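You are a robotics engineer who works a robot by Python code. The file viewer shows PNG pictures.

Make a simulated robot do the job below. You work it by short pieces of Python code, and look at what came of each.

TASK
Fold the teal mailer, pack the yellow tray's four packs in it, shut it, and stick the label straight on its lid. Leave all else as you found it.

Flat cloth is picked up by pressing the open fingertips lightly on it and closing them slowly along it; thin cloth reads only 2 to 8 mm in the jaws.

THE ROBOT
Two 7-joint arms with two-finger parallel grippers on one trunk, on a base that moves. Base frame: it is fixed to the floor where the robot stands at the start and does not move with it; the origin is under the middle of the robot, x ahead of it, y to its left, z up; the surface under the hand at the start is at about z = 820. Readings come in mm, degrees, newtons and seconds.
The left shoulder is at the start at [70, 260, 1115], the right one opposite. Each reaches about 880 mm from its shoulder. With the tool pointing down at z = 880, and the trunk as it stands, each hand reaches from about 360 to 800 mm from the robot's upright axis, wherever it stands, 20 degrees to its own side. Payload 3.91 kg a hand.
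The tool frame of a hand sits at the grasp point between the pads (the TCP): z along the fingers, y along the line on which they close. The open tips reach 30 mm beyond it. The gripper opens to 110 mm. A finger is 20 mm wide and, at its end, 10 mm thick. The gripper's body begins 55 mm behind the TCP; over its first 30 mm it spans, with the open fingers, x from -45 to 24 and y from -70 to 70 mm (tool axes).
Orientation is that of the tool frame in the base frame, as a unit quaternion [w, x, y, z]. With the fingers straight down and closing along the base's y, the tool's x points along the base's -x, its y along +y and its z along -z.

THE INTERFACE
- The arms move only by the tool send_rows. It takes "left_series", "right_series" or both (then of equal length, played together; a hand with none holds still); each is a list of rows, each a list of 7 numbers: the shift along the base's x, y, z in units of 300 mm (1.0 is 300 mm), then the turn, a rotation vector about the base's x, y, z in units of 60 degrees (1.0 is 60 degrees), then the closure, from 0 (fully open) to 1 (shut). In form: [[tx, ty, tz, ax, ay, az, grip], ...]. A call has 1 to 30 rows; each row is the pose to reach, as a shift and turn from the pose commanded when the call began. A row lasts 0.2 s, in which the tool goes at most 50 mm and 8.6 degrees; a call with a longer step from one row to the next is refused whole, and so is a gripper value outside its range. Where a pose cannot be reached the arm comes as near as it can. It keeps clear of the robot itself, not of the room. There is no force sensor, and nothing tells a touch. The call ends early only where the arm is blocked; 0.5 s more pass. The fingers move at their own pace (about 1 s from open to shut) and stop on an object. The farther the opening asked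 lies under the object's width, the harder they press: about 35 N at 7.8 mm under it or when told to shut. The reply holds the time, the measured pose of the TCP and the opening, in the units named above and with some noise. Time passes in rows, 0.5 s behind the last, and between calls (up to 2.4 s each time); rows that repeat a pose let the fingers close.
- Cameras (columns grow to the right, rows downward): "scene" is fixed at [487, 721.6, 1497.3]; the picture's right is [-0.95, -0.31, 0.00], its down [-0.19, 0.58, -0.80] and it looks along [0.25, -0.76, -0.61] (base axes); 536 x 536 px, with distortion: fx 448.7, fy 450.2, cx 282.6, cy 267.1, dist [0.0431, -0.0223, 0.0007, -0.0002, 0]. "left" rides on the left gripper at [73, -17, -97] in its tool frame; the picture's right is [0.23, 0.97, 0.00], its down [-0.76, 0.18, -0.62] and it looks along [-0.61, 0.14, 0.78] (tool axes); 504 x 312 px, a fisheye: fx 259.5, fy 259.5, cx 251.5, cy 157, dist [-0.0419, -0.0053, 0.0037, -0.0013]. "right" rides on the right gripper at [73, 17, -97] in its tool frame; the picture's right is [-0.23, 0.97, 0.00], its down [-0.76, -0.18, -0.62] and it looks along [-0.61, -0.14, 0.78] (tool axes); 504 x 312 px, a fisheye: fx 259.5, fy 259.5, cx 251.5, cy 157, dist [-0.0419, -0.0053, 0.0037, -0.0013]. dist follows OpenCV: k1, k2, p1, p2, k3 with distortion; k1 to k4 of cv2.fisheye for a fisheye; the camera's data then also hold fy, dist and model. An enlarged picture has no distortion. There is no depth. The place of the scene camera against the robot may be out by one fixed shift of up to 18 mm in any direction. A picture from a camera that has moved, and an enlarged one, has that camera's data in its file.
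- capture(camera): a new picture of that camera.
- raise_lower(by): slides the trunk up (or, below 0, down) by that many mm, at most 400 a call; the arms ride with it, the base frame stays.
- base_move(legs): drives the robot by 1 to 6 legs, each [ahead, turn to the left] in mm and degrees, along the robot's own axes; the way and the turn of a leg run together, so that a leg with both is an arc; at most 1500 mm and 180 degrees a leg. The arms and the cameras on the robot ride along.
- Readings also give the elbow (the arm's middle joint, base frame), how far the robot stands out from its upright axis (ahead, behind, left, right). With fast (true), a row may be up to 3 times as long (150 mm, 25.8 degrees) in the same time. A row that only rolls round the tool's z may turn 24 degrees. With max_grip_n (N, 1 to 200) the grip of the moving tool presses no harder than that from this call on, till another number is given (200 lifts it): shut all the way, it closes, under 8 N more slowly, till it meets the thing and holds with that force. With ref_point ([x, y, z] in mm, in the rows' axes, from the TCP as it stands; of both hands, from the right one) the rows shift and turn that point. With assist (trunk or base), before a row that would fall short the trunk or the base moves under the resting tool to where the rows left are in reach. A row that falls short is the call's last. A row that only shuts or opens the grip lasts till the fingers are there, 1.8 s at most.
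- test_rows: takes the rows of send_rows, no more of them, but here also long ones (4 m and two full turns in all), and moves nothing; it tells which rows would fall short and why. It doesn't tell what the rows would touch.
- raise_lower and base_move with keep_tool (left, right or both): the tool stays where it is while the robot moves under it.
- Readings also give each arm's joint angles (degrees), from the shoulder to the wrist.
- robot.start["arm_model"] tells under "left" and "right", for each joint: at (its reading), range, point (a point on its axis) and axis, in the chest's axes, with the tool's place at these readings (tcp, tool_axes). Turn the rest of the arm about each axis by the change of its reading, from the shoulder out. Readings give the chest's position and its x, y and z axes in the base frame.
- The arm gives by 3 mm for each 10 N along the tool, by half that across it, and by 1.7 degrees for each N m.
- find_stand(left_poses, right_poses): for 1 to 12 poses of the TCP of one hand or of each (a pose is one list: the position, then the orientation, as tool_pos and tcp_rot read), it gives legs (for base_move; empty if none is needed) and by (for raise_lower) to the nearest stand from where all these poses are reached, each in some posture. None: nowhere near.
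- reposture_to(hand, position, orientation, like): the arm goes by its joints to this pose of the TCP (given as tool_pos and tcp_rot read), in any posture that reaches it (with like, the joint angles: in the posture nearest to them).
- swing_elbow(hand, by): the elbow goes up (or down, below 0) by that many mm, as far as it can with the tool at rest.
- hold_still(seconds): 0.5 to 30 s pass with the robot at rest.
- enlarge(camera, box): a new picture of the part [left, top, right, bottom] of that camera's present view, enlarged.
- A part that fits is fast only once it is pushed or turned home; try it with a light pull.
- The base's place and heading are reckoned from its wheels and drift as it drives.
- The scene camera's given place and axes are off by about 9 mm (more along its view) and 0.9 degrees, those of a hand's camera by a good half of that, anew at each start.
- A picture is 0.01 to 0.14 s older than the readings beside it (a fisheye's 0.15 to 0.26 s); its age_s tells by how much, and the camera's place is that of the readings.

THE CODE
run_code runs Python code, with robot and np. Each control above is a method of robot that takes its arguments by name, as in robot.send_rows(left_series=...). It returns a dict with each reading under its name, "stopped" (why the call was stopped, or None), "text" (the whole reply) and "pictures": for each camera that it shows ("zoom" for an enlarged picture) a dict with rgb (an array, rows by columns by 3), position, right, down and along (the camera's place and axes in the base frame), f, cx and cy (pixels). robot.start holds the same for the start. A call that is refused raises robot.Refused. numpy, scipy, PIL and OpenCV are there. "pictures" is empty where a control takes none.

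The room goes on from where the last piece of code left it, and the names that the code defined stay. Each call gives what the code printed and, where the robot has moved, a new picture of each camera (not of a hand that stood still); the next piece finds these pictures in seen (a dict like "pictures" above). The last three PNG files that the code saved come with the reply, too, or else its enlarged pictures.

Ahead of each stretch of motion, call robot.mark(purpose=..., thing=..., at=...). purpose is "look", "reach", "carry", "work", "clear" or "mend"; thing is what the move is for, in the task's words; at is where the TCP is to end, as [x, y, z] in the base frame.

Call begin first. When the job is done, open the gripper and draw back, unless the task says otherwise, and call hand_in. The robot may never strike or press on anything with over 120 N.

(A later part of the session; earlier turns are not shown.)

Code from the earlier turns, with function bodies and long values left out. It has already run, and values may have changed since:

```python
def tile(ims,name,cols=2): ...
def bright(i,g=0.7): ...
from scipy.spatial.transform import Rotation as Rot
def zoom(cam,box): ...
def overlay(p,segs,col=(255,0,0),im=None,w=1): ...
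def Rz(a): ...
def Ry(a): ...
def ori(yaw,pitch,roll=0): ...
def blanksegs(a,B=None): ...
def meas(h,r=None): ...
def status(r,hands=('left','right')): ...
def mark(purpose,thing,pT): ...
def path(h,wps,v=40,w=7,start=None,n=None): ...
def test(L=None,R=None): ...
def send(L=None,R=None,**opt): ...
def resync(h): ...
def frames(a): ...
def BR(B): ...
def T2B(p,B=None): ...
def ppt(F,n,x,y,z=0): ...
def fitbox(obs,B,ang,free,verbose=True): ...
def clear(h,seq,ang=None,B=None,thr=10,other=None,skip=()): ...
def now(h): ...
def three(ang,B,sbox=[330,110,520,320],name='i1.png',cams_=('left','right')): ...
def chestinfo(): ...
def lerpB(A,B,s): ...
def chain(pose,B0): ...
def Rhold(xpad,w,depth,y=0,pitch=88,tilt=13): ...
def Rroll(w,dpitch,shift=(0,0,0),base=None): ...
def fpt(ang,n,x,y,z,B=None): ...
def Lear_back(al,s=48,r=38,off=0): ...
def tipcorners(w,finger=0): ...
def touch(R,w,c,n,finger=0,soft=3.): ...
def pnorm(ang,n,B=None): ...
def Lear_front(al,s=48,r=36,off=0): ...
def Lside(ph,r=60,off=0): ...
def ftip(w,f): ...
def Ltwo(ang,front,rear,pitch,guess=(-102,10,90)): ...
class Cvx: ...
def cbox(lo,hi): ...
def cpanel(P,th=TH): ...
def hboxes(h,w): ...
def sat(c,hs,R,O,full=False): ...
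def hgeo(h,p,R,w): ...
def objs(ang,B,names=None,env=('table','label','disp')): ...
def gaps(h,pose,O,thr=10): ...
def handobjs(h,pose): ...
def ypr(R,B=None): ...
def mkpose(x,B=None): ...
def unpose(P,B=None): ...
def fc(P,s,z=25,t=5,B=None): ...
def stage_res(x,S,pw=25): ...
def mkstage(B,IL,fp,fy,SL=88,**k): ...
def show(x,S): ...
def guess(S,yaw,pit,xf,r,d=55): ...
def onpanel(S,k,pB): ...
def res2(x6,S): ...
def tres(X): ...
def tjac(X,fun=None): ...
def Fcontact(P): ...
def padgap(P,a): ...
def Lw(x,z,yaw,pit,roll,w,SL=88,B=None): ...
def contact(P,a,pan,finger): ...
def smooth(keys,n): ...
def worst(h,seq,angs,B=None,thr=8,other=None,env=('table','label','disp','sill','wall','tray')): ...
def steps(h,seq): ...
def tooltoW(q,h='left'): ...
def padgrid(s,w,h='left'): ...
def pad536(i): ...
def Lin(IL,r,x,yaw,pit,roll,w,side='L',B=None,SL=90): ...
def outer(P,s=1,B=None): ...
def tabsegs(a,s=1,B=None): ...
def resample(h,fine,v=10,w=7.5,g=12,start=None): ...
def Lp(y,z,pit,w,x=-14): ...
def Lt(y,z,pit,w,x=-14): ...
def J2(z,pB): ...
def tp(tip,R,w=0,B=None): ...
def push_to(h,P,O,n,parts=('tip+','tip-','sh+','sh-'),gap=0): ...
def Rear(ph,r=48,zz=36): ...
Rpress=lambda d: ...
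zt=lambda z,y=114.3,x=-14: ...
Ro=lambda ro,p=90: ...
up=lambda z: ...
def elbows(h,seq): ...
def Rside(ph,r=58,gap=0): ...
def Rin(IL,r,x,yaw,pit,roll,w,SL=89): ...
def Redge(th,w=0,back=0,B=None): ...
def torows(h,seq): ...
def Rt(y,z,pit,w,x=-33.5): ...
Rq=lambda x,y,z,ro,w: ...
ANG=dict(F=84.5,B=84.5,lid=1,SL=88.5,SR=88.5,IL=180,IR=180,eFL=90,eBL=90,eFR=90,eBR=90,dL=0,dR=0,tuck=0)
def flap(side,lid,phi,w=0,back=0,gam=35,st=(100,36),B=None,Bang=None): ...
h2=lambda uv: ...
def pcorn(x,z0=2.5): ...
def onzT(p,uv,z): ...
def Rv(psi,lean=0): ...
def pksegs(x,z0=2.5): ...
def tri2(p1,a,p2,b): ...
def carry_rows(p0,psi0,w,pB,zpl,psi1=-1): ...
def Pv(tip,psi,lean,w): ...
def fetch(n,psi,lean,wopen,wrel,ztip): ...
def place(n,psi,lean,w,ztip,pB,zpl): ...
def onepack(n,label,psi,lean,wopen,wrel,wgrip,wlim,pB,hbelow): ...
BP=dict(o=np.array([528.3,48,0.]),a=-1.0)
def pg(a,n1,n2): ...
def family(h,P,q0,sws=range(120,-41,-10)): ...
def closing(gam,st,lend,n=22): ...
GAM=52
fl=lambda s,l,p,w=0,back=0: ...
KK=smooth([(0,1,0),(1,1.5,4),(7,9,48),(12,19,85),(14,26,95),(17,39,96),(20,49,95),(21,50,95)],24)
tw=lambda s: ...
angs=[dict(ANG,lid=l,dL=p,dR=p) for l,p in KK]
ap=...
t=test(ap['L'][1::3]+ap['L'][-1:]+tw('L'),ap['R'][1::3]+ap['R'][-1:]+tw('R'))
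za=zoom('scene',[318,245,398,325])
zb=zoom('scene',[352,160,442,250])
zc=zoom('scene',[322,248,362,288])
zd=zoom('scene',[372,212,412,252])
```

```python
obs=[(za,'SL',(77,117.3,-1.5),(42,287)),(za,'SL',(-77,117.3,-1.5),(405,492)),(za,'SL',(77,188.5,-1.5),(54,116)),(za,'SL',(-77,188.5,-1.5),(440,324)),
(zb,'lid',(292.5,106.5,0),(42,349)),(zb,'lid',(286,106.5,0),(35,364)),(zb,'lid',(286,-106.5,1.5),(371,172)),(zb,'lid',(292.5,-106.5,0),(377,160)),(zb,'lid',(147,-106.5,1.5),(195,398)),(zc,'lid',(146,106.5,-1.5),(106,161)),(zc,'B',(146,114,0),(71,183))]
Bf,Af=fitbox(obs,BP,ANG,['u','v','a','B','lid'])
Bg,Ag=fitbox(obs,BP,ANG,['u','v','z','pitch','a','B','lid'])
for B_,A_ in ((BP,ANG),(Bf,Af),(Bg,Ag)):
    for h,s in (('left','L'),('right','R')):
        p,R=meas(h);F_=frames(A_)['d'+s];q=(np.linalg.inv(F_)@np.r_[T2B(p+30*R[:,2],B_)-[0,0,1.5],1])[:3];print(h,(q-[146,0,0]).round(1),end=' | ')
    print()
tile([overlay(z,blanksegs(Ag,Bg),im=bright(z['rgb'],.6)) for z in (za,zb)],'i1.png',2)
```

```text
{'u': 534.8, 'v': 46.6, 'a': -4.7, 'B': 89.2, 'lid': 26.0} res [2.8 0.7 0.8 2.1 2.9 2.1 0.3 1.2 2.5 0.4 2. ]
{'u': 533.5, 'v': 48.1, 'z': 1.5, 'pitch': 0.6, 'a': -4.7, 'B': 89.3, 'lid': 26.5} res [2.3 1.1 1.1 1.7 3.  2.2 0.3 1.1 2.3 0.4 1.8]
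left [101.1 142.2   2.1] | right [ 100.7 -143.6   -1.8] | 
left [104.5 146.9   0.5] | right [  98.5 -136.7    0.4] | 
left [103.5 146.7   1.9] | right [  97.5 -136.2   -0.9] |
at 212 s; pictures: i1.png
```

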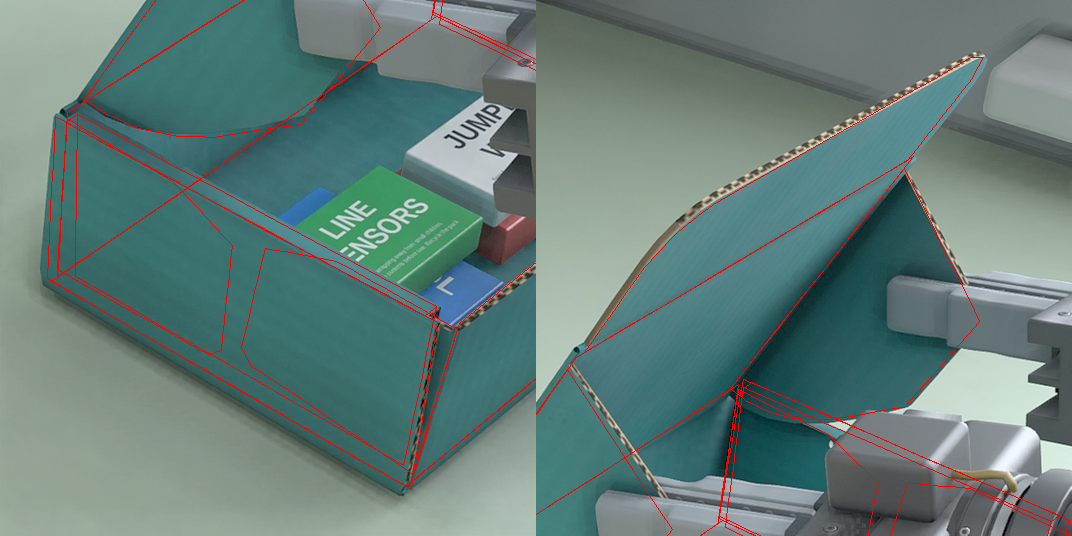

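```python
BP=dict(o=Bf['o'].copy(),a=float(Bf['a']));ANG.update(B=float(Af['B']),lid=float(Af['lid']));resync('left');resync('right')
hc=fpt(ANG,'B',146,0,0);ax=BR(BP)[:,1]
def about(P,c,ax,deg): M=Rot.from_rotvec(ax*np.radians(deg)).as_matrix();return M@(P[0]-c)+c,M@P[1],P[2]
ds=[2,5.5,9.5,13.5,17,19,19.8];PL,PR=now('left')[0],now('right')[0]
Ls=[about(PL,hc,ax,-d) for d in ds];Rs=[about(PR,hc,ax,-d) for d in ds];a2=dict(ANG,lid=ANG['lid']+19.8)
print(ypr(Ls[-1][1]).round(),ypr(Rs[-1][1]).round(),fc(Ls[-1],0,30,0).round(),fc(Rs[-1],0,30,0).round())
for h,s in (('left',Ls),('right',Rs)): clear(h,s[-1:],a2,BP,thr=22,skip=('dL','dR','lid'))
t=test(Ls,Rs);print(t);assert 'every row' in t
r=send(Ls,Rs);print(chestinfo());ANG.update(a2)
za=zoom('scene',[318,245,398,325]);zb=zoom('scene',[352,170,452,270])
tile([bright(z['rgb'],.6) for z in (za,zb)]+[overlay(z,blanksegs(ANG,BP),im=bright(z['rgb'],.6)) for z in (za,zb)],'i1.png',2)
```

```text
[ 8. -6. -6.] [-0. -6.  2.] [-26. 102. 118.] [ -15. -103.  121.]
left 1 rows; {'cam:table': (20.3, 0)}
right 1 rows; {'rail:F': (19.7, 0), 'rail:eFR': (21.8, 0)}
every row is in reach
t 214.4 stopped None chest [ 45.8  34.5 549.2] -0.6
 l tcp [488.8 151.  116.1] w 2.0 el [118. 329. 171.] q [-2, 10, -62, 89, 67, 8, 16] dev [1.8 2.1 1.4] [ 0.5  0.3 -0.2]
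 r tcp [482.7 -51.8 117.4] w 1.8 el [ 106. -219.  169.] q [-3, 3, -61, 86, 67, 10, 10] dev [ 1.   0.6 -0.2] [ 0.4  0.6 -0.8]
(array([ 45.8,  34.5, 549.2]), array([  -0.1,   -0.1, 1000. ]), [56.5, 17.2, -22.5])
at 214 s; pictures: scene, right, left, i1.png
```

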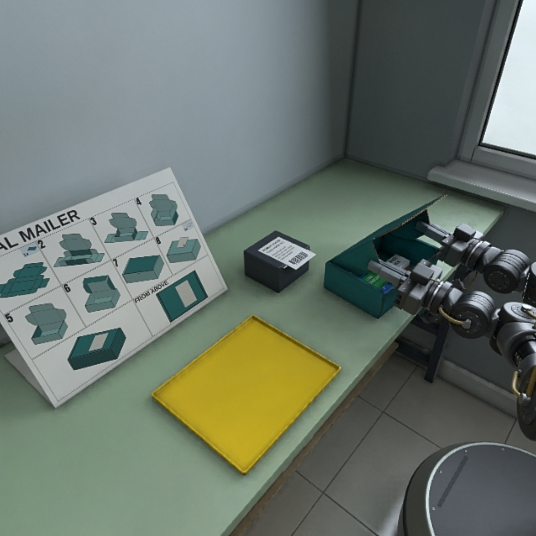

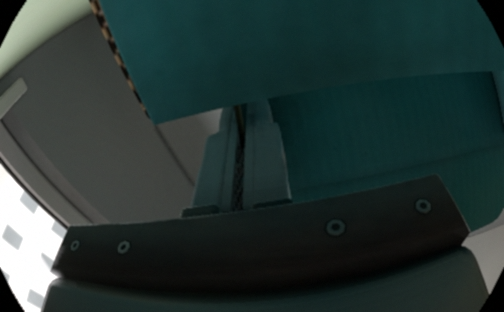

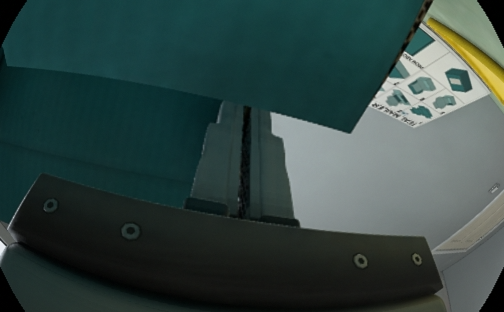

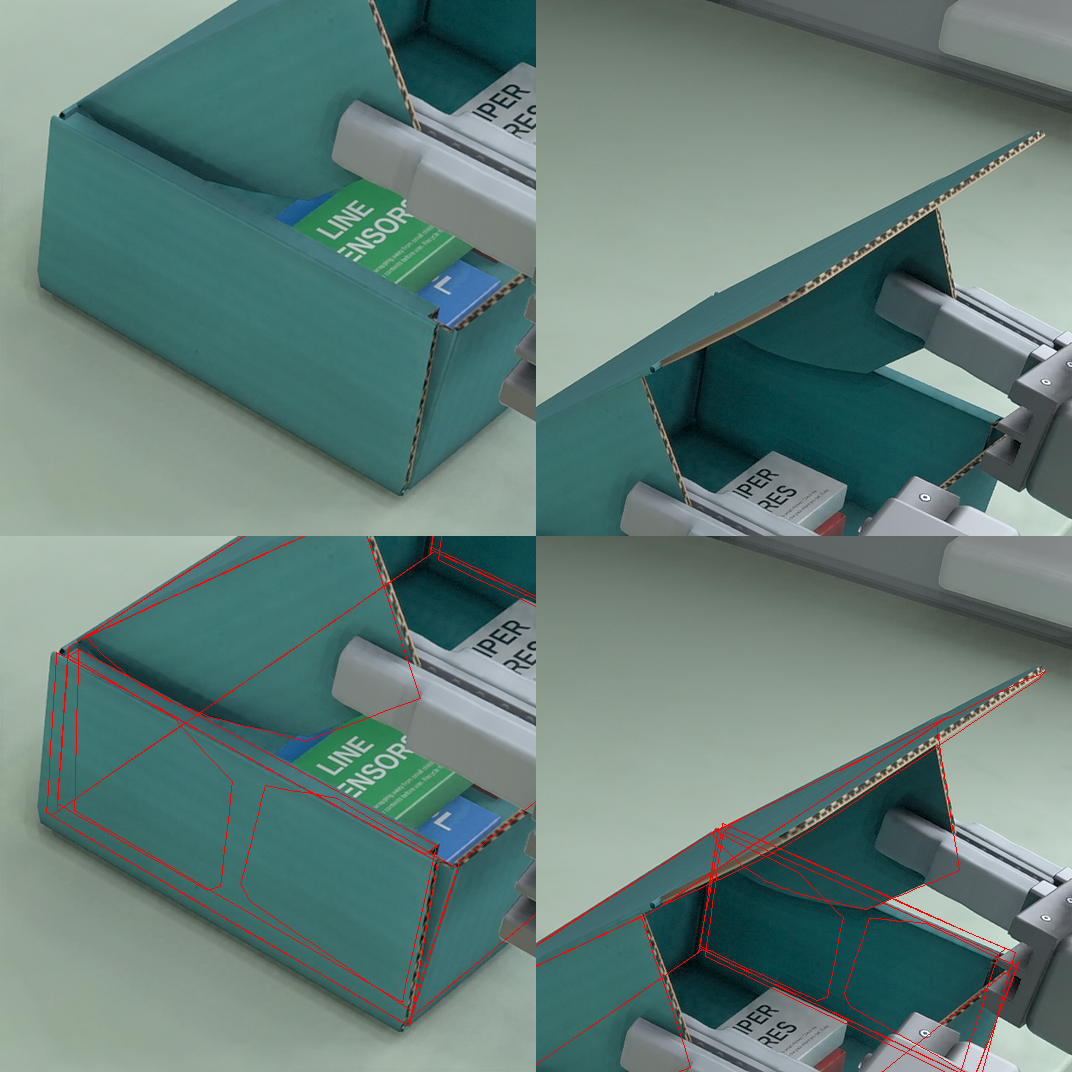

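```python
BP['a']=-4.2
def atk(al,psi): return dict(ANG,lid=180-ANG['B']-al,tuck=psi)
def Rtuck(al,psi,tau,yaw,pit,w,gap=0,y=5):
    a=atk(al,psi);R=BR(BP)@ori(yaw,pit,-90)
    return touch(R,w,fpt(a,'tuck',292.5+tau,y,-2.0-gap),pnorm(a,'tuck'),1,2.),R,w
AL=180-ANG['B']-ANG['lid'];print(AL)
resync('right');PR=now('right')[0];zR=PR[1][:,2]
Ra=[(PR[0],PR[1],20)]+path('right',[(PR[0]-zR*22,PR[1],20,12),(PR[0]-zR*50+[0,0,3],PR[1],22,22),tp((-100,-88,150),ori(4,8,-22),28),tp((-102,-48,215),ori(10,32,-58),36),Rtuck(AL,0,44,15,50,40,gap=22),Rtuck(AL,0,39,15,54,40,gap=3)+(14,)],v=32,w=7.8,start=(PR[0],PR[1],20))
KF=smooth([(0,0,38,54),(4,28,38,47),(9,68,36,38),(12,86,36,35)],11);Rf=[Rtuck(AL,p,t_,15,pi,40) for p,t_,pi in KF]
KE=[(80,36,35),(70,36,35),(62,36,35),(59,36,35)];Re_=[Rtuck(AL,p,t_,15,pi,40) for p,t_,pi in KE]
steps('right',Ra+Rf+Re_);Ln=[(*meas('left'),3)]
worst('right',Ra[3:],ANG,other=Ln,thr=14);worst('right',Rf,[atk(AL,k[0]) for k in KF],other=Ln,thr=14);print(gaps('left',Ln[0],objs(atk(AL,86),BP,('tuck',)),25))
t=test(None,Ra+Rf+Re_);print(len(Ra),t);print(elbows('right',Ra+Rf)[::5].round())
```

```text
44.96650875435954
max step 23.8 8.0
right 22 rows {'tip+:dR': (7.7, 0), 'tip-:dR': (9.6, 0), 'tip+:tuck': (0.3, 16), 'sh+:tuck': (0.7, 21)}
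right 11 rows {'tip+:tuck': (-0.7, 7), 'sh+:tuck': (-0.3, 0)}
{'tip+:tuck': 23.2, 'sh+:tuck': 13.4, 'tip-:tuck': 23.2, 'sh-:tuck': 7.5, 'bs-:tuck': 23.6, 'rail:tuck': 24.8, 'cam:table': 8.2}
25 right hand would fall short: row 12, 13, 14, 15, 16, 17, 18, 19, 20, 21, 22, 23, 24, 25, 26, 27, 28, 29, 30 (row 12: the arm would meet the robot's body; short by 12.0 mm and 6.0 degrees; another posture of the arm reaches the last pose; with assist the robot looks for a place from which the rows are in reach)
[[ 109. -219.  170.   -3.    3.  -61.   86.   68.   10.   10.    0.]
 [  66. -227.  173.   -9.    4.  -65.   92.   71.   13.    4.    0.]
 [  59. -249.  175.  -10.    8.  -72.  117.   73.  -10.  -47.    0.]
 [  47. -135.  187.  -13.  -10.  -64.  133.   81.  -31. -111.    0.]
 [ 122.  -74.  201.   -2.  -20.  -49.  124.   81.  -53. -148.   37.]
 [ 150.  -75.  202.    2.  -20.  -46.  116.   81.  -58. -152.   48.]
 [ 119.  -73.  201.   -3.  -20.  -52.  119.   81.  -49. -151.   15.]
 [ 115.  -98.  191.   -3.  -16.  -56.  116.   75.  -45. -140.    0.]]
at 214 s; pictures: scene
```

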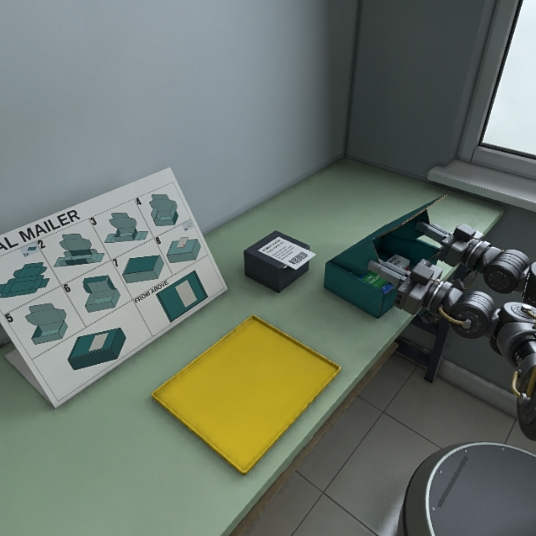

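```python
def tuckplan(yaw,y,pits=(52,46,38,35)):
    Ra=[(PR[0],PR[1],20)]+path('right',[(PR[0]-zR*22,PR[1],20,12),(PR[0]-zR*48+[0,-3,3],Rz(5)@PR[1],22,22),tp((-92,-112,150),ori(yaw*.5,8,-20),28),tp((-96,-80,212),ori(yaw*.85,30,-56),36),Rtuck(AL,0,44,yaw,pits[0]-3,40,gap=22,y=y-8),Rtuck(AL,0,39,yaw,pits[0],40,gap=3,y=y)+(14,)],v=32,w=7.8,start=(PR[0],PR[1],20))
    KF=smooth([(0,0,38,pits[0]),(4,28,38,pits[1]),(9,68,36,pits[2]),(12,85,36,pits[3])],11);Rf=[Rtuck(AL,p,t_,yaw,pi,40,y=y) for p,t_,pi in KF]
    return Ra,Rf,[Rtuck(AL,p,36,yaw,pits[3],40,y=y) for p in (80,70,62,59)],KF
for yaw,y in ((35,-15),(45,-10),(55,-5)):
    Ra,Rf,Re_,KF=tuckplan(yaw,y,(46,42,36,33))
    print(yaw,y,len(Ra),test(None,Ra+Rf+Re_));print(elbows('right',Ra+Rf)[[10,15,20,24,-4,-1]].round())
    worst('right',Ra[3:],ANG,other=Ln,thr=10);worst('right',Rf,[atk(AL,k[0]) for k in KF],other=Ln,thr=14)
```

```text
35 -15 24 right hand would fall short: row 13, 14, 15, 16, 17, 18, 19, 20, 21, 22, 23 (row 13: the arm would meet the robot's body; short by 5.0 mm and 3.0 degrees; another posture of the arm reaches the last pose; with assist the robot looks for a place from which the rows are in reach)
[[  95. -364.  196.   -5.   26.  -73.  127.   59.  -21.  -37.    0.]
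 [  -3. -201.  189.  -22.   -1.  -34.  141.   24.  -59.  -84.    0.]
 [ 132.  -91.  194.   -2.  -20.  -13.  133.  -32.  -89.  -81.    0.]
 [ 157. -128.  185.    2.  -13.  -19.  129.  -40.  -92.  -66.    0.]
 [ 431. -284.  346.   57.   14.  -91.  126.  -74.  -83.   58.    0.]
 [ 470. -226.  414.   71.    4. -113.  124.  -79.  -86.   89.    0.]]
right 21 rows {'tip+:dR': (7.9, 0), 'tip-:tuck': (9.3, 13), 'tip+:tuck': (0.6, 15), 'sh+:tuck': (-0.4, 20)}
right 11 rows {'tip+:tuck': (-0.7, 7), 'sh+:tuck': (-1.3, 0)}
45 -10 25 every row is in reach
[[ 108. -394.  209.   -3.   31.  -74.  125.   54.  -19.  -27.    0.]
 [ 157. -387.  208.    5.   30.  -72.  141.   50.  -54.  -60.    0.]
 [ 490. -274.  595.  101.   10. -144.  135.    6.  -67.   40.    0.]
 [ 477. -176.  654.  110.   -5. -144.  128.  -15.  -54.   65.    0.]
 [ 489. -262.  487.   84.    8. -144.  127.   34.  -70.   -2.    0.]
 [ 471. -279.  427.   75.   11. -144.  124.   58.  -66.  -30.    0.]]
right 22 rows {'tip+:dR': (7.8, 0), 'tip-:tuck': (6.1, 14), 'tip+:tuck': (-3.2, 16), 'sh+:tuck': (1.1, 21)}
right 11 rows {'tip+:tuck': (-0.7, 7), 'sh+:tuck': (-0.0, 0)}
55 -5 26 every row is in reach
[[ 119. -415.  220.   -1.   34.  -75.  124.   50.  -17.  -19.    0.]
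 [ 195. -449.  253.   14.   41.  -77.  138.   34.  -47.  -34.    0.]
 [ 421. -418.  431.   70.   35. -106.  136.  -14.  -59.   15.    0.]
 [ 480. -330.  527.   88.   20. -112.  127.  -35.  -47.   32.    0.]
 [ 431. -367.  391.   65.   26. -110.  126.    0.  -57.  -13.    0.]
 [ 408. -378.  362.   59.   28. -110.  124.   13.  -53.  -27.    0.]]
right 23 rows {'tip+:dR': (7.8, 0), 'tip-:tuck': (5.3, 13), 'tip+:tuck': (-7.2, 17), 'sh+:tuck': (2.9, 22)}
right 11 rows {'tip+:tuck': (-0.7, 7), 'sh+:tuck': (1.5, 0)}
at 214 s; pictures: scene
```

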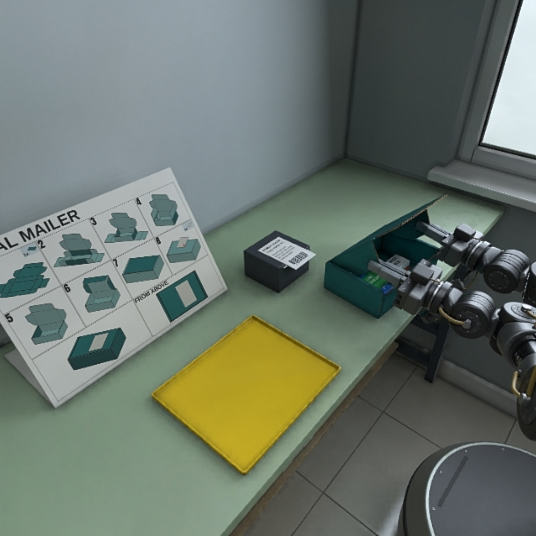

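```python
YW=48;YT=-2
def Rc(p): return BR(BP)@Ry(p)@ori(YW,0,-90)
def Rtuck(al,psi,tau,p,w,gap=0,y=YT):
    a=atk(al,psi);R=Rc(p);return touch(R,w,fpt(a,'tuck',292.5+tau,y,-2.0-gap),pnorm(a,'tuck'),1,2.),R,w
def Rlid(al,s,p,w,gap=0,y=YT):
    a=atk(al,90);R=Rc(p);return touch(R,w,fpt(a,'lid',146+s,y,-2.0-gap),pnorm(a,'lid'),-1,2.),R,w
def upper(P,al):
    q=contact(P,atk(al,90),'lid',-1);return round(q[0]-146,1),round(-q[2]-2,1)
Ra=[(PR[0],PR[1],20)]+path('right',[(PR[0]-zR*22,PR[1],20,12),(PR[0]-zR*48+[0,-3,3],Rz(5)@PR[1],22,22),tp((-96,-112,150),ori(26,6,-15),28),tp((-102,-80,216),ori(48,18,-42),36),Rtuck(AL,0,50,50,40,gap=22,y=-28),Rtuck(AL,0,39,53,40,gap=3)+(14,)],v=32,w=7.8,start=(PR[0],PR[1],20))
KF=smooth([(0,0,38,53),(4,28,38,48),(9,68,36,41),(12,85,36,38)],11);Rf=[Rtuck(AL,p,t_,pi,40) for p,t_,pi in KF];Re_=[Rtuck(AL,p,36,38,40) for p in (80,70,62,59)]
print(len(Ra),test(None,Ra+Rf+Re_));print(elbows('right',Ra+Rf)[[10,15,20,-12,-4,-1]].round())
worst('right',Ra[3:],ANG,other=Ln,thr=10);worst('right',Rf,[atk(AL,k[0]) for k in KF],other=Ln,thr=14)
for al,psi,tau,p in ((AL,85,36,38),(38,96,35,38),(32,101,35,38),(26,101,34,38),(20,100,33,38),(15,98,32,40)):
    P=Rtuck(al,psi,tau,p,40);a=atk(al,psi);print(al,psi,'edge',ppt(frames(a),'tuck',357,0)[[0,2]].round(),'upper',upper(P,al),gaps('right',P,objs(a,BP),12))
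for al,s,p,w in ((14,132,52,44),(13,132,64,52),(6,132,66,56),(-1,132,68,58)):
    P=Rlid(al,s,p,w);print(al,fc(P,1,30).round(),gaps('right',P,objs(atk(al,90),BP),14))
```

```text
21 every row is in reach
[[ 129. -430.  229.    1.   37.  -76.  127.   47.  -18.  -20.    0.]
 [ 279. -467.  306.   33.   44.  -83.  137.   13.  -46.   -7.    0.]
 [ 399. -413.  380.   59.   34.  -91.  126.  -17.  -43.   30.    0.]
 [ 399. -413.  380.   59.   34.  -91.  126.  -17.  -43.   30.    0.]
 [ 337. -408.  301.   42.   33.  -90.  124.   10.  -45.  -10.    0.]
 [ 323. -406.  287.   38.   33.  -90.  122.   16.  -42.  -19.    0.]]
right 18 rows {'tip+:dR': (8.2, 0), 'tip+:tuck': (2.9, 17), 'sh+:tuck': (-1.0, 17)}
right 11 rows {'tip+:tuck': (-0.7, 7), 'sh+:tuck': (-2.5, 0), 'tip-:lid': (10.7, 10), 'tip-:tuck': (11.9, 10)}
44.96650875435954 85 edge [-77. 135.] upper (np.float64(167.7), np.float64(7.2)) {'tip-:lid': 10.7, 'tip+:tuck': -0.6, 'tip-:tuck': 11.9}
38 96 edge [-74. 108.] upper (np.float64(152.3), np.float64(6.5)) {'tip-:lid': 7.0, 'tip+:tuck': -0.5, 'tip-:tuck': 8.4, 'sh-:tuck': 10.9}
32 101 edge [-71.  90.] upper (np.float64(142.5), np.float64(4.8)) {'tip-:lid': 5.2, 'sh-:lid': 6.7, 'tip+:tuck': -0.5, 'tip-:tuck': 7.2, 'sh-:tuck': 9.1}
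26 101 edge [-72.  74.] upper (np.float64(136.5), np.float64(4.5)) {'tip-:lid': 4.8, 'sh-:lid': 7.9, 'tip+:tuck': -0.5, 'tip-:tuck': 8.4, 'sh-:tuck': 9.3}
20 100 edge [-73.  59.] upper (np.float64(131.8), np.float64(4.0)) {'tip+:F': 11.7, 'tip-:lid': 4.2, 'sh-:lid': 8.7, 'tip+:tuck': -0.4, 'tip-:tuck': 9.9, 'sh-:tuck': 9.9}
15 98 edge [-73.  46.] upper (np.float64(127.8), np.float64(2.8)) {'tip+:F': 1.2, 'sh+:F': 9.3, 'tip-:lid': 2.9, 'sh-:lid': 9.1, 'tip+:tuck': -0.4, 'sh+:tuck': 12.0, 'tip-:tuck': 11.7, 'sh-:tuck': 11.7}
14 [-94.   5.  81.] {'tip+:F': 6.5, 'tip-:lid': -0.1, 'sh-:lid': 8.9, 'tip+:tuck': 10.3, 'tip-:tuck': 9.6, 'sh-:tuck': 10.4}
13 [-107.    5.   85.] {'tip-:lid': -0.3, 'sh-:lid': 11.1, 'tip-:tuck': 11.1, 'sh-:tuck': 12.6}
6 [-114.    5.   69.] {'tip-:lid': -0.4, 'sh-:lid': 12.3, 'tip-:tuck': 11.7, 'sh-:tuck': 13.8}
-1 [-118.    5.   54.] {'tip-:lid': -0.5, 'sh-:lid': 13.3, 'tip-:tuck': 11.6}
at 214 s; pictures: scene
```

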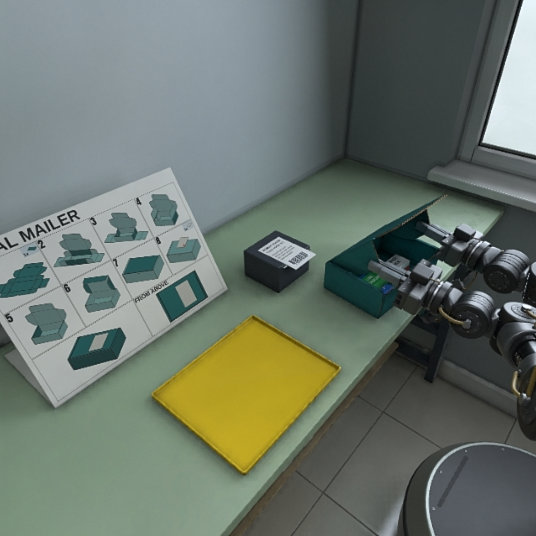

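```python
mark('reach','teal mailer: tuck flap',Ra[-1][0]);r=send(None,Ra)
mark('work','teal mailer: fold the tuck flap',Rf[-1][0]);r=send(None,Rf);status(r);ANG.update(tuck=85,dR=88)
za=zoom('scene',[318,245,398,325]);zb=zoom('scene',[352,190,462,300])
tile([bright(z['rgb'],.6) for z in (za,zb)]+[overlay(z,blanksegs(ANG,BP),im=bright(z['rgb'],.6)) for z in (za,zb)],'i2.png',2)
PP=three(ANG,BP,sbox=[300,150,470,320])
```

```text
t 219.4 stopped None chest [ 45.9  34.3 549. ] -0.6
 r tcp [490.7  29.2 243.5] w 40.0 el [ 389. -412.  365.] q [56, 33, -86, 125, -21, -43, 30] dev [-1.2  0.2  0.1] [0.  0.3 0.2]
t 221.9 stopped None chest [ 45.7  34.4 549.5] -0.6
 r tcp [471.3  33.6 192.1] w 40.4 el [ 310. -406.  279.] q [36, 32, -86, 122, 11, -42, -19] dev [-1.2 -0.3 -0.3] [-0.3  0.2  0.2]
t 221.9 stopped None chest [ 45.7  34.4 549.5] -0.6
 l tcp [489.3 151.2 115.4] w 2.0 el [120. 330. 173.] q [-2, 10, -62, 89, 68, 7, 15] dev [2.3 2.3 0.7] [0.8 0.9 0.4]
 r tcp [471.3  33.6 192.1] w 40.4 el [ 310. -406.  279.] q [36, 32, -86, 122, 11, -42, -19] dev [-1.2 -0.3 -0.3] [-0.3  0.2  0.2]
at 222 s; pictures: scene, right, i2.png, i1.png
```

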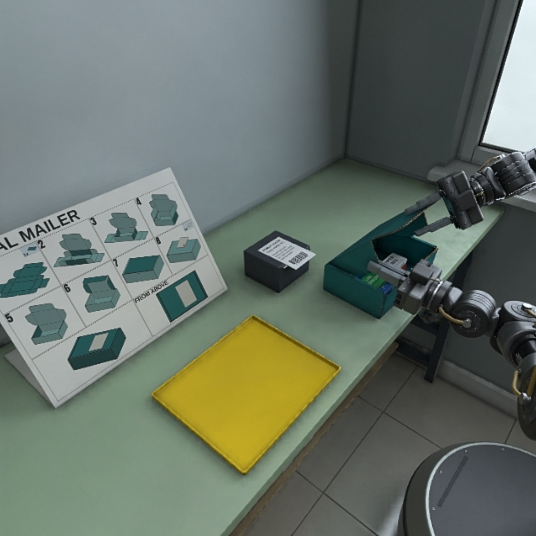

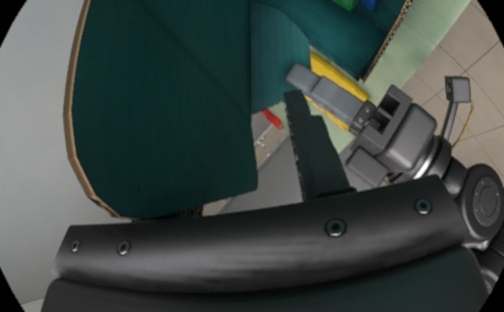

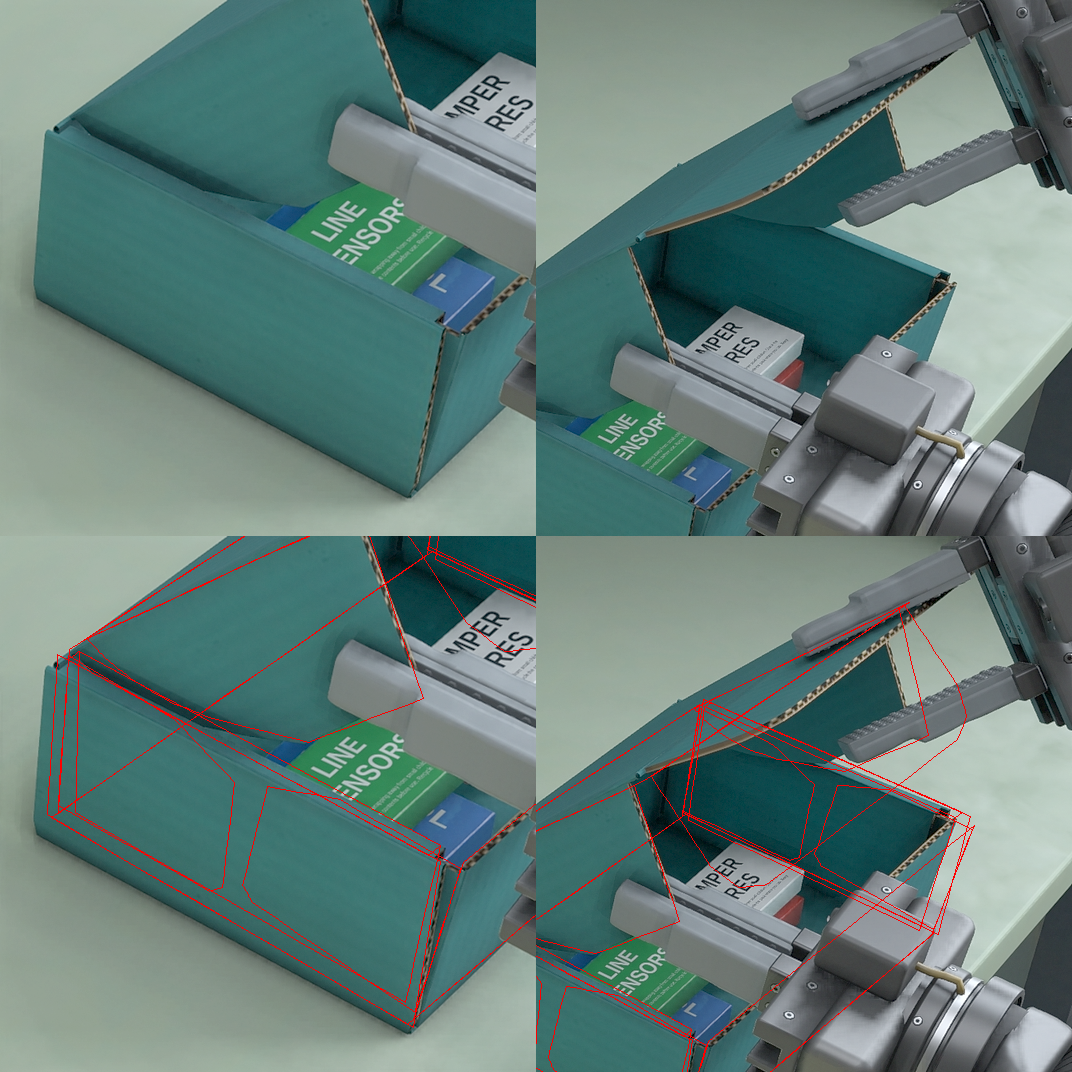

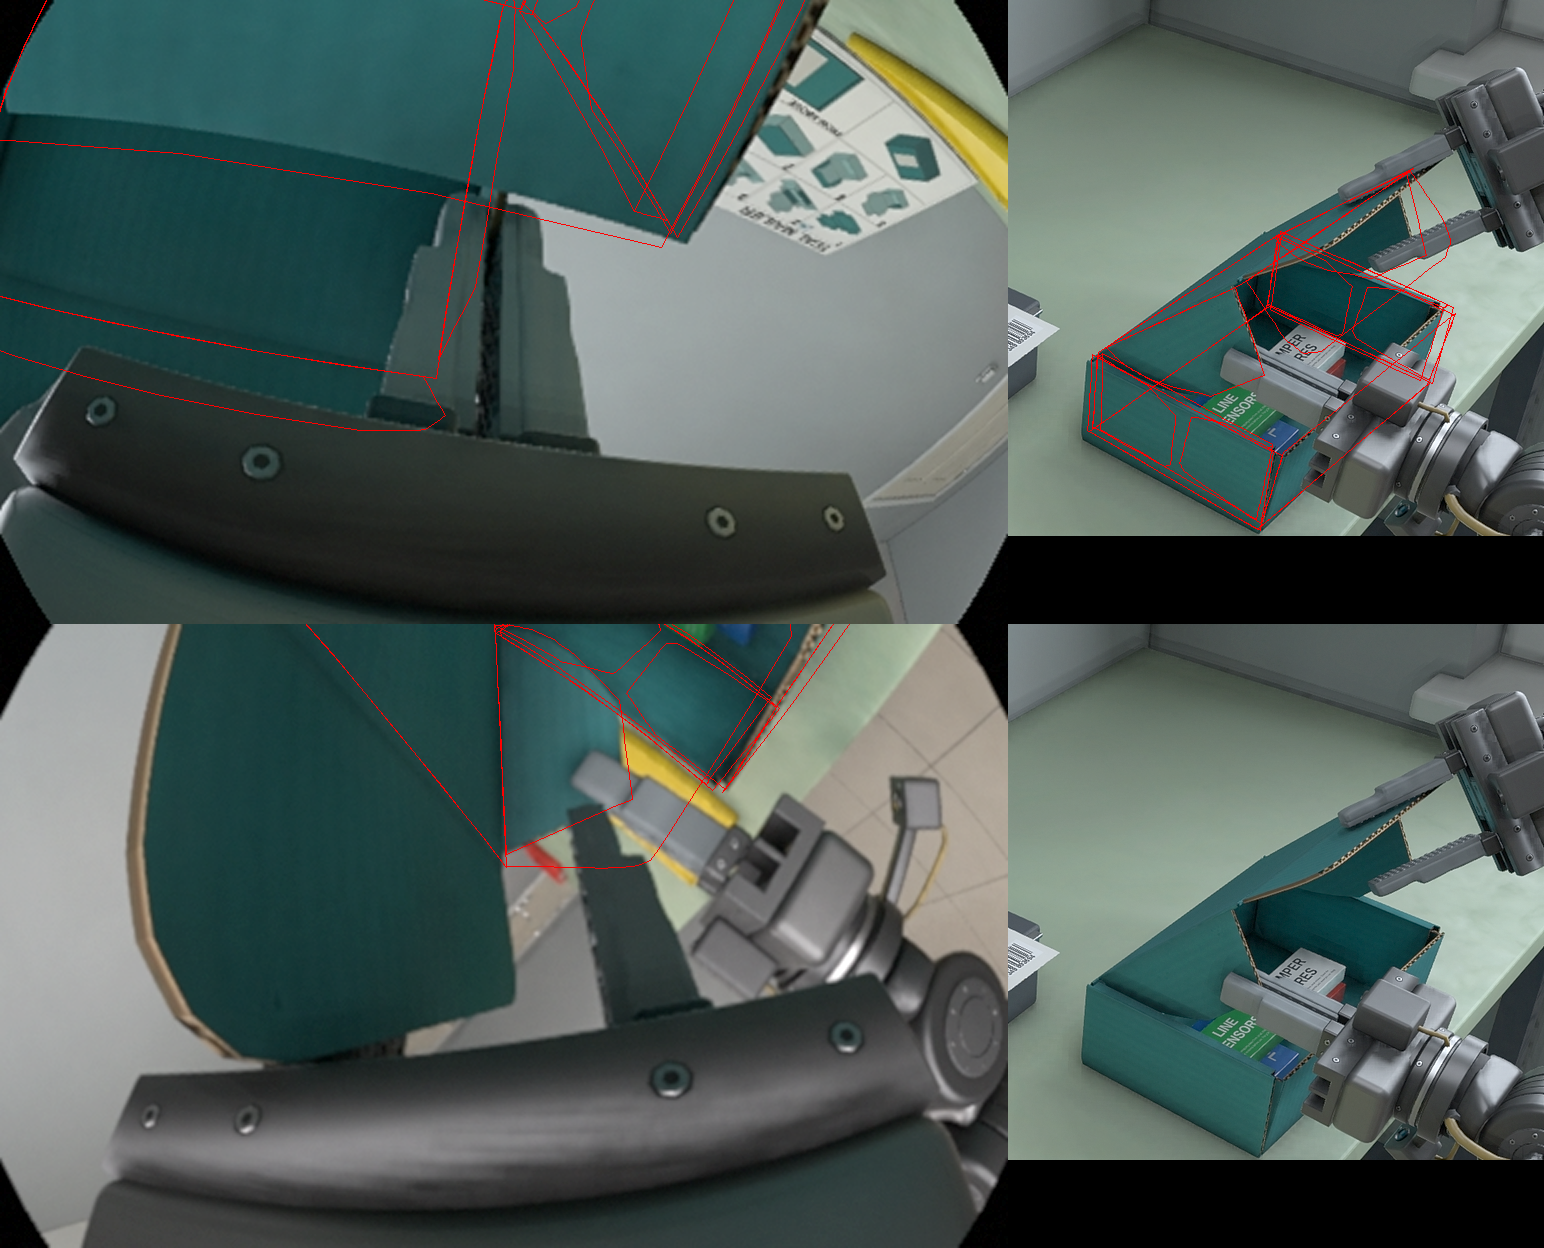

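```python
pr=PP['right']
obs=[(za,'SL',(77,117.3,-1.5),(36,302)),(za,'SL',(-77,117.3,-1.5),(410,496)),(za,'SL',(77,188.5,-1.5),(46,132)),(za,'SL',(-77,188.5,-1.5),(446,326)),
(zb,'lid',(292.5,106.5,0),(104,238)),(zb,'lid',(286,106.5,0),(94,249)),(zb,'lid',(286,-106.5,1.5),(352,106)),(zb,'SR',(-77,-188.5,0),(413,275)),(zb,'F',(-146,-114,0),(420,284)),(zb,'F',(-146,114,0),(171,508)),
(pr,'lid',(292.5,106.5,1.5),(505,240)),(pr,'tuck',(337,102,1.5),(513,365))]
Bf,Af=fitbox(obs,BP,dict(ANG,tuck=20),['u','v','a','B','lid','tuck'])
for h,s in (('left','L'),):
    p,R=meas(h);F_=frames(Af)['d'+s];q=(np.linalg.inv(F_)@np.r_[T2B(p+30*R[:,2],Bf)-[0,0,1.5],1])[:3];print(h,(q-[146,0,0]).round(1))
print('alpha',180-Af['B']-Af['lid'],gaps('right',(*meas('right'),40),objs(Af,Bf),12))
zr=zoom('right',[40,0,330,290])
tile([overlay(z,blanksegs(Af,Bf),im=bright(z['rgb'],.6)) for z in (za,zb,zr)],'i2.png',3)
```

```text
{'u': 538.7, 'v': 50.7, 'a': -1.9, 'B': 91.1, 'lid': 42.6, 'tuck': -5.9} res [ 3.5  0.6  0.9  2.8  2.4  0.6 18.3  2.1  0.7  0.9  4.9 12.3]
left [ 99.7 145.    1.2]
alpha 46.274451822681975 {'tip-:tuck': -4.8, 'sh-:tuck': -11.2, 'bs-:tuck': -0.5, 'rail:tuck': -2.9, 'body:tuck': 5.4}
at 222 s; pictures: i2.png
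```

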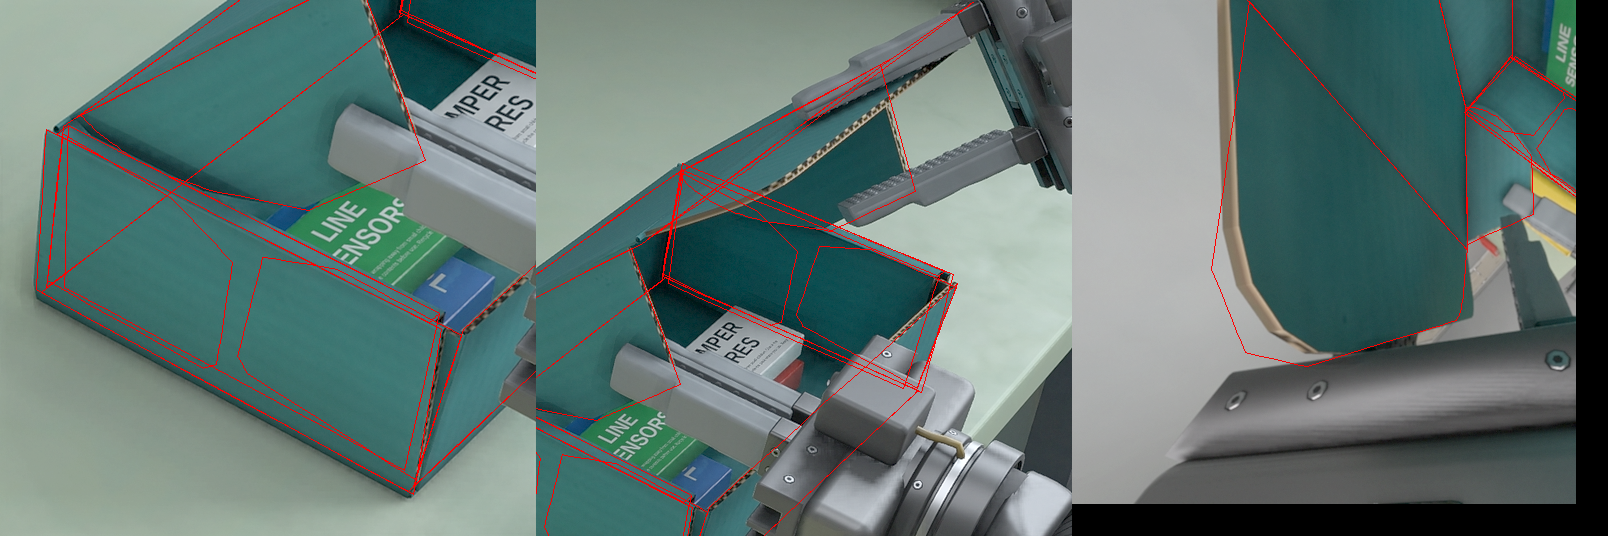

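```python
BP=dict(Bf);ANG=dict(Af);ANG['tuck']=0;AL=180-ANG['B']-ANG['lid'];print(AL)
PP=three(ANG,BP,sbox=[300,150,470,320])
```

```text
46.274451822681975
at 222 s; pictures: i1.png
```

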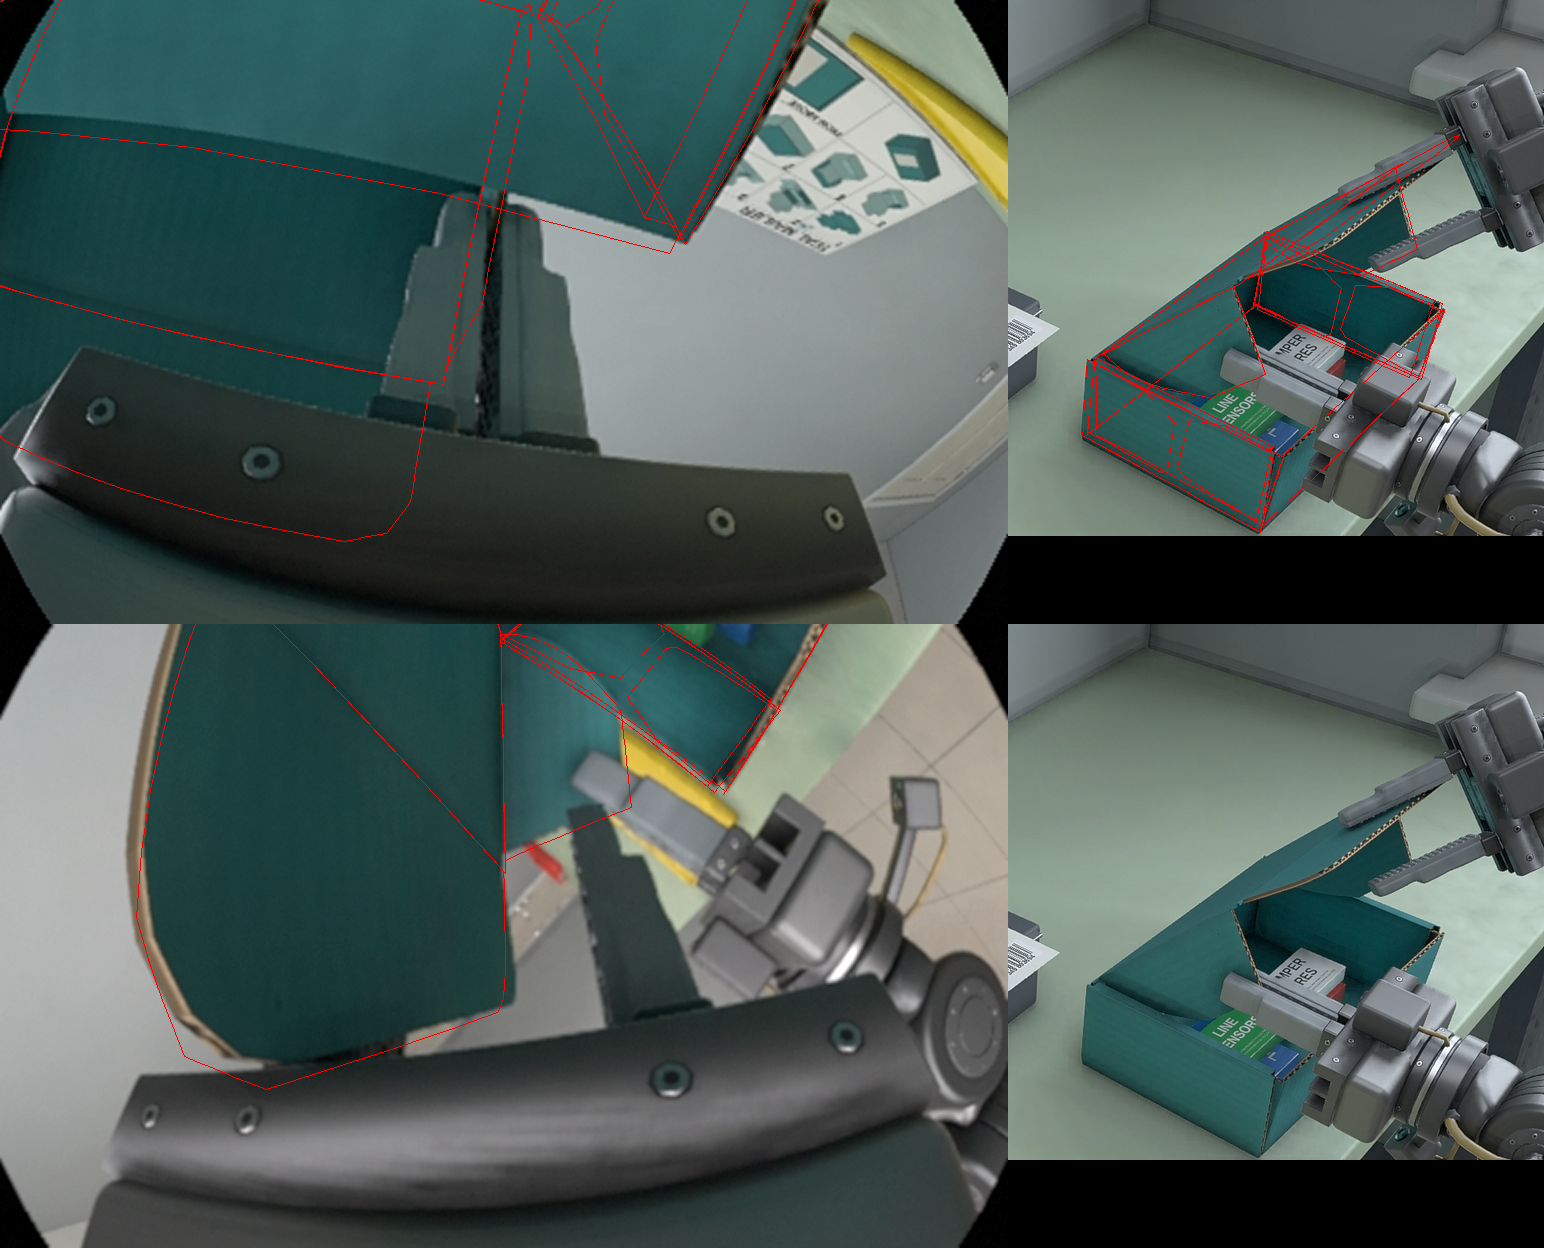

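```python
print(YW,YT)
print([ (j['range']) for j in robot.start['arm_model']['right']['joints']] if 'joints' in robot.start['arm_model']['right'] else robot.start['arm_model']['right'])
def Rpin(psi,yw,tau,y,w=0,al=None,dn=0):
    al=AL if al is None else al
    a=atk(al,psi);R=BR(BP)@Ry(al-psi)@ori(yw,0,-90)
    return fpt(a,'tuck',292.5+tau,y,dn)-30*R[:,2],R,w
P0=meas('right')+(40,)
print(contact(P0,atk(AL,0),'tuck',-1),gaps('right',P0,objs(atk(AL,0),BP),12))
Lp=meas('left')+(2,)
for yw,tau,y in [(48,28,-5),(48,35,-10),(58,28,-15),(65,30,-40)]:
    print('---',yw,tau,y)
    for psi in (0,45,60,75,90):
        P=Rpin(psi,yw,tau,y,3);O=objs(atk(AL,psi),BP);O.update(handobjs('left',Lp))
        print(psi,P[0].round(),{k:v for k,v in gaps('right',P,O,10).items() if not(k.endswith('tuck') and k[:2] in('ti','sh'))})
    print(elbows('right',[Rpin(psi,yw,tau,y,3) for psi in range(0,91,15)]).round())
```

```text
48 -2
{'at': [-1.59, 123.72, 0.03, 119.64, -70.28, 27.94, 125.1], 'range': [[-66.0, 170.0], [-23.0, 147.0], [-147.0, 147.0], [2.0, 144.0], [-84.0, 84.0], [-115.0, 115.0], [-172.0, 172.0]], 'point': [[69.9, -187.5, 0.1], [69.9, -259.9, 0.1], [71.6, -354.3, 63.2], [106.7, -574.6, 209.4], [322.3, -501.5, 154.7], [343.2, -531.2, 86.2], [343.2, -531.3, 31.2]], 'axis': [[0.0, -1.0, 0.0002], [-0.9996, 0.0, 0.0276], [0.0153, -0.8316, 0.5551], [0.0225, 0.5553, 0.8313], [0.5077, -0.7227, 0.469], [0.8183, 0.5748, -0.0001], [0.0002, -0.0005, -1.0]], 'slides': [False, False, False, False, False, False, False], 'tcp': [343.2, -531.3, -103.8], 'tool_axes': [[-1.0, 0.0003, -0.0002], [0.0003, 1.0, -0.0005], [0.0002, -0.0005, -1.0]]}
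[315.23   3.82  -3.34] {'tip-:tuck': -0.5, 'sh-:tuck': -4.8, 'bs-:tuck': -1.7, 'rail:tuck': -4.0, 'body:tuck': 4.6}
--- 48 28 -5
0 [477.  25. 213.] {'bs+:tuck': 5.3, 'bs-:tuck': 5.3, 'rail:tuck': 3.9}
45 [462.  26. 179.] {'bs+:tuck': 5.3, 'bs-:tuck': 5.3, 'rail:tuck': 3.9}
60 [463.  26. 167.] {'bs+:tuck': 5.3, 'bs-:tuck': 5.3, 'rail:tuck': 3.9}
75 [468.  26. 155.] {'rail:F': 0.5, 'bs+:tuck': 5.3, 'bs-:tuck': 5.3, 'rail:tuck': 3.9, 'rail:spR': 6.8, 'rail:IR': 7.4}
90 [475.  26. 145.] {'rail:F': -11.4, 'body:F': -15.6, 'bs+:tuck': 5.3, 'bs-:tuck': 5.3, 'rail:tuck': 3.9, 'rail:eFR': 6.3, 'body:eFR': -12.7, 'body:SR': -11.8, 'cam:SR': 8.0, 'rail:spR': 6.4, 'body:spR': -9.8, 'cam:spR': 7.5, 'rail:IR': 4.9, 'body:IR': -8.8, 'body:dR': 1.2}
[[ 349. -421.  322.   45.   36.  -86.  124.   -6.  -42.    6.    0.]
 [ 296. -415.  274.   33.   35.  -84.  123.   16.  -38.  -30.    0.]
 [ 259. -404.  247.   25.   33.  -85.  119.   29.  -25.  -53.    0.]
 [ 240. -392.  232.   21.   31.  -86.  111.   36.   -9.  -66.    0.]
 [ 234. -377.  222.   20.   28.  -87.  101.   41.    8.  -74.    0.]
 [ 236. -354.  213.   19.   24.  -87.   89.   45.   24.  -78.    0.]
 [ 242. -321.  204.   20.   19.  -86.   74.   50.   40.  -81.    0.]]
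--- 48 35 -10
0 [472.  21. 218.] {}
45 [455.  21. 180.] {}
60 [457.  21. 165.] {}
75 [462.  21. 152.] {'rail:F': 0.5, 'rail:eFR': 5.5, 'rail:SR': 6.2, 'rail:spR': 5.6, 'rail:IR': 5.0}
90 [470.  21. 140.] {'rail:F': -18.4, 'body:F': -15.6, 'rail:eFR': 1.3, 'body:eFR': -12.7, 'rail:SR': 6.0, 'body:SR': -11.8, 'cam:SR': 6.6, 'rail:spR': 1.4, 'body:spR': -9.8, 'cam:spR': 6.0, 'rail:IR': -0.2, 'body:IR': -8.8, 'cam:IR': 9.7, 'body:dR': 9.6}
[[ 347. -426.  325.   46.   37.  -86.  126.   -6.  -43.    6.    0.]
 [ 290. -420.  274.   32.   35.  -84.  125.   16.  -38.  -30.    0.]
 [ 251. -408.  246.   23.   33.  -84.  120.   29.  -25.  -54.    0.]
 [ 232. -397.  231.   20.   32.  -85.  112.   36.   -8.  -67.    0.]
 [ 226. -381.  221.   18.   29.  -86.  102.   40.    8.  -75.    0.]
 [ 228. -358.  212.   18.   25.  -86.   89.   45.   25.  -79.    0.]
 [ 235. -323.  203.   18.   20.  -84.   74.   49.   42.  -81.    0.]]
--- 58 28 -15
0 [479.  12. 210.] {'bs+:tuck': -0.0, 'bs-:tuck': 0.0, 'rail:tuck': 1.0}
45 [466.  13. 179.] {'bs+:tuck': 0.0, 'bs-:tuck': -0.0, 'rail:tuck': 1.0}
60 [467.  13. 168.] {'bs+:tuck': -0.0, 'bs-:tuck': -0.0, 'rail:tuck': 1.0}
75 [471.  13. 157.] {'rail:F': 0.5, 'bs+:tuck': 0.0, 'bs-:tuck': -0.0, 'rail:tuck': 1.0, 'rail:eFR': 6.5, 'rail:SR': 7.1, 'rail:spR': 3.7, 'rail:IR': 5.0, 'rail:dR': 4.0, 'body:dR': 8.4}
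90 [478.  12. 148.] {'rail:F': 2.0, 'body:F': -15.6, 'bs+:tuck': 0.0, 'bs-:tuck': 0.0, 'rail:tuck': 1.0, 'rail:eFR': -0.9, 'body:eFR': -12.7, 'rail:SR': 1.4, 'body:SR': -11.8, 'rail:spR': -3.1, 'body:spR': -9.8, 'rail:IR': -3.3, 'body:IR': -8.8, 'rail:dR': -4.0, 'body:dR': 3.3}
[[ 334. -446.  330.   44.   40.  -85.  120.   -4.  -23.    4.    0.]
 [ 303. -442.  301.   37.   40.  -86.  119.    9.  -21.  -21.    0.]
 [ 278. -435.  278.   31.   38.  -86.  116.   19.  -13.  -41.    0.]
 [ 263. -423.  261.   27.   36.  -87.  109.   27.   -1.  -57.    0.]
 [ 258. -408.  249.   25.   33.  -88.  101.   32.   12.  -68.    0.]
 [ 260. -389.  238.   25.   30.  -89.   92.   36.   25.  -77.    0.]
 [ 266. -364.  230.   25.   26.  -89.   81.   40.   38.  -83.    0.]]
--- 65 30 -40
0 [479. -15. 209.] {}
45 [466. -14. 179.] {}
60 [467. -14. 168.] {}
75 [471. -14. 158.] {'rail:F': 5.6, 'rail:eFR': 6.4, 'rail:SR': 3.0, 'rail:spR': 3.7, 'rail:IR': 5.0}
90 [478. -14. 149.] {'body:F': -0.6, 'rail:eFR': -3.3, 'body:eFR': -2.4, 'rail:SR': -6.7, 'body:SR': -7.0, 'rail:spR': -7.7, 'body:spR': -2.0, 'rail:IR': -4.9, 'body:IR': -0.3, 'sh+:dR': 6.3, 'bs+:dR': 7.7, 'rail:dR': 7.9}
[[ 319. -470.  342.   44.   45.  -85.  117.   -3.   -9.    3.    0.]
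 [ 299. -468.  322.   38.   44.  -86.  116.    6.   -7.  -17.    0.]
 [ 282. -461.  303.   34.   43.  -87.  113.   14.   -1.  -36.    0.]
 [ 272. -451.  287.   31.   41.  -88.  108.   21.    7.  -51.    0.]
 [ 268. -437.  274.   29.   39.  -89.  101.   26.   17.  -64.    0.]
 [ 271. -420.  263.   28.   36.  -89.   93.   30.   28.  -75.    0.]
 [ 278. -400.  254.   29.   32.  -90.   84.   34.   39.  -84.    0.]]
at 222 s; pictures: none, as the robot has not moved
```

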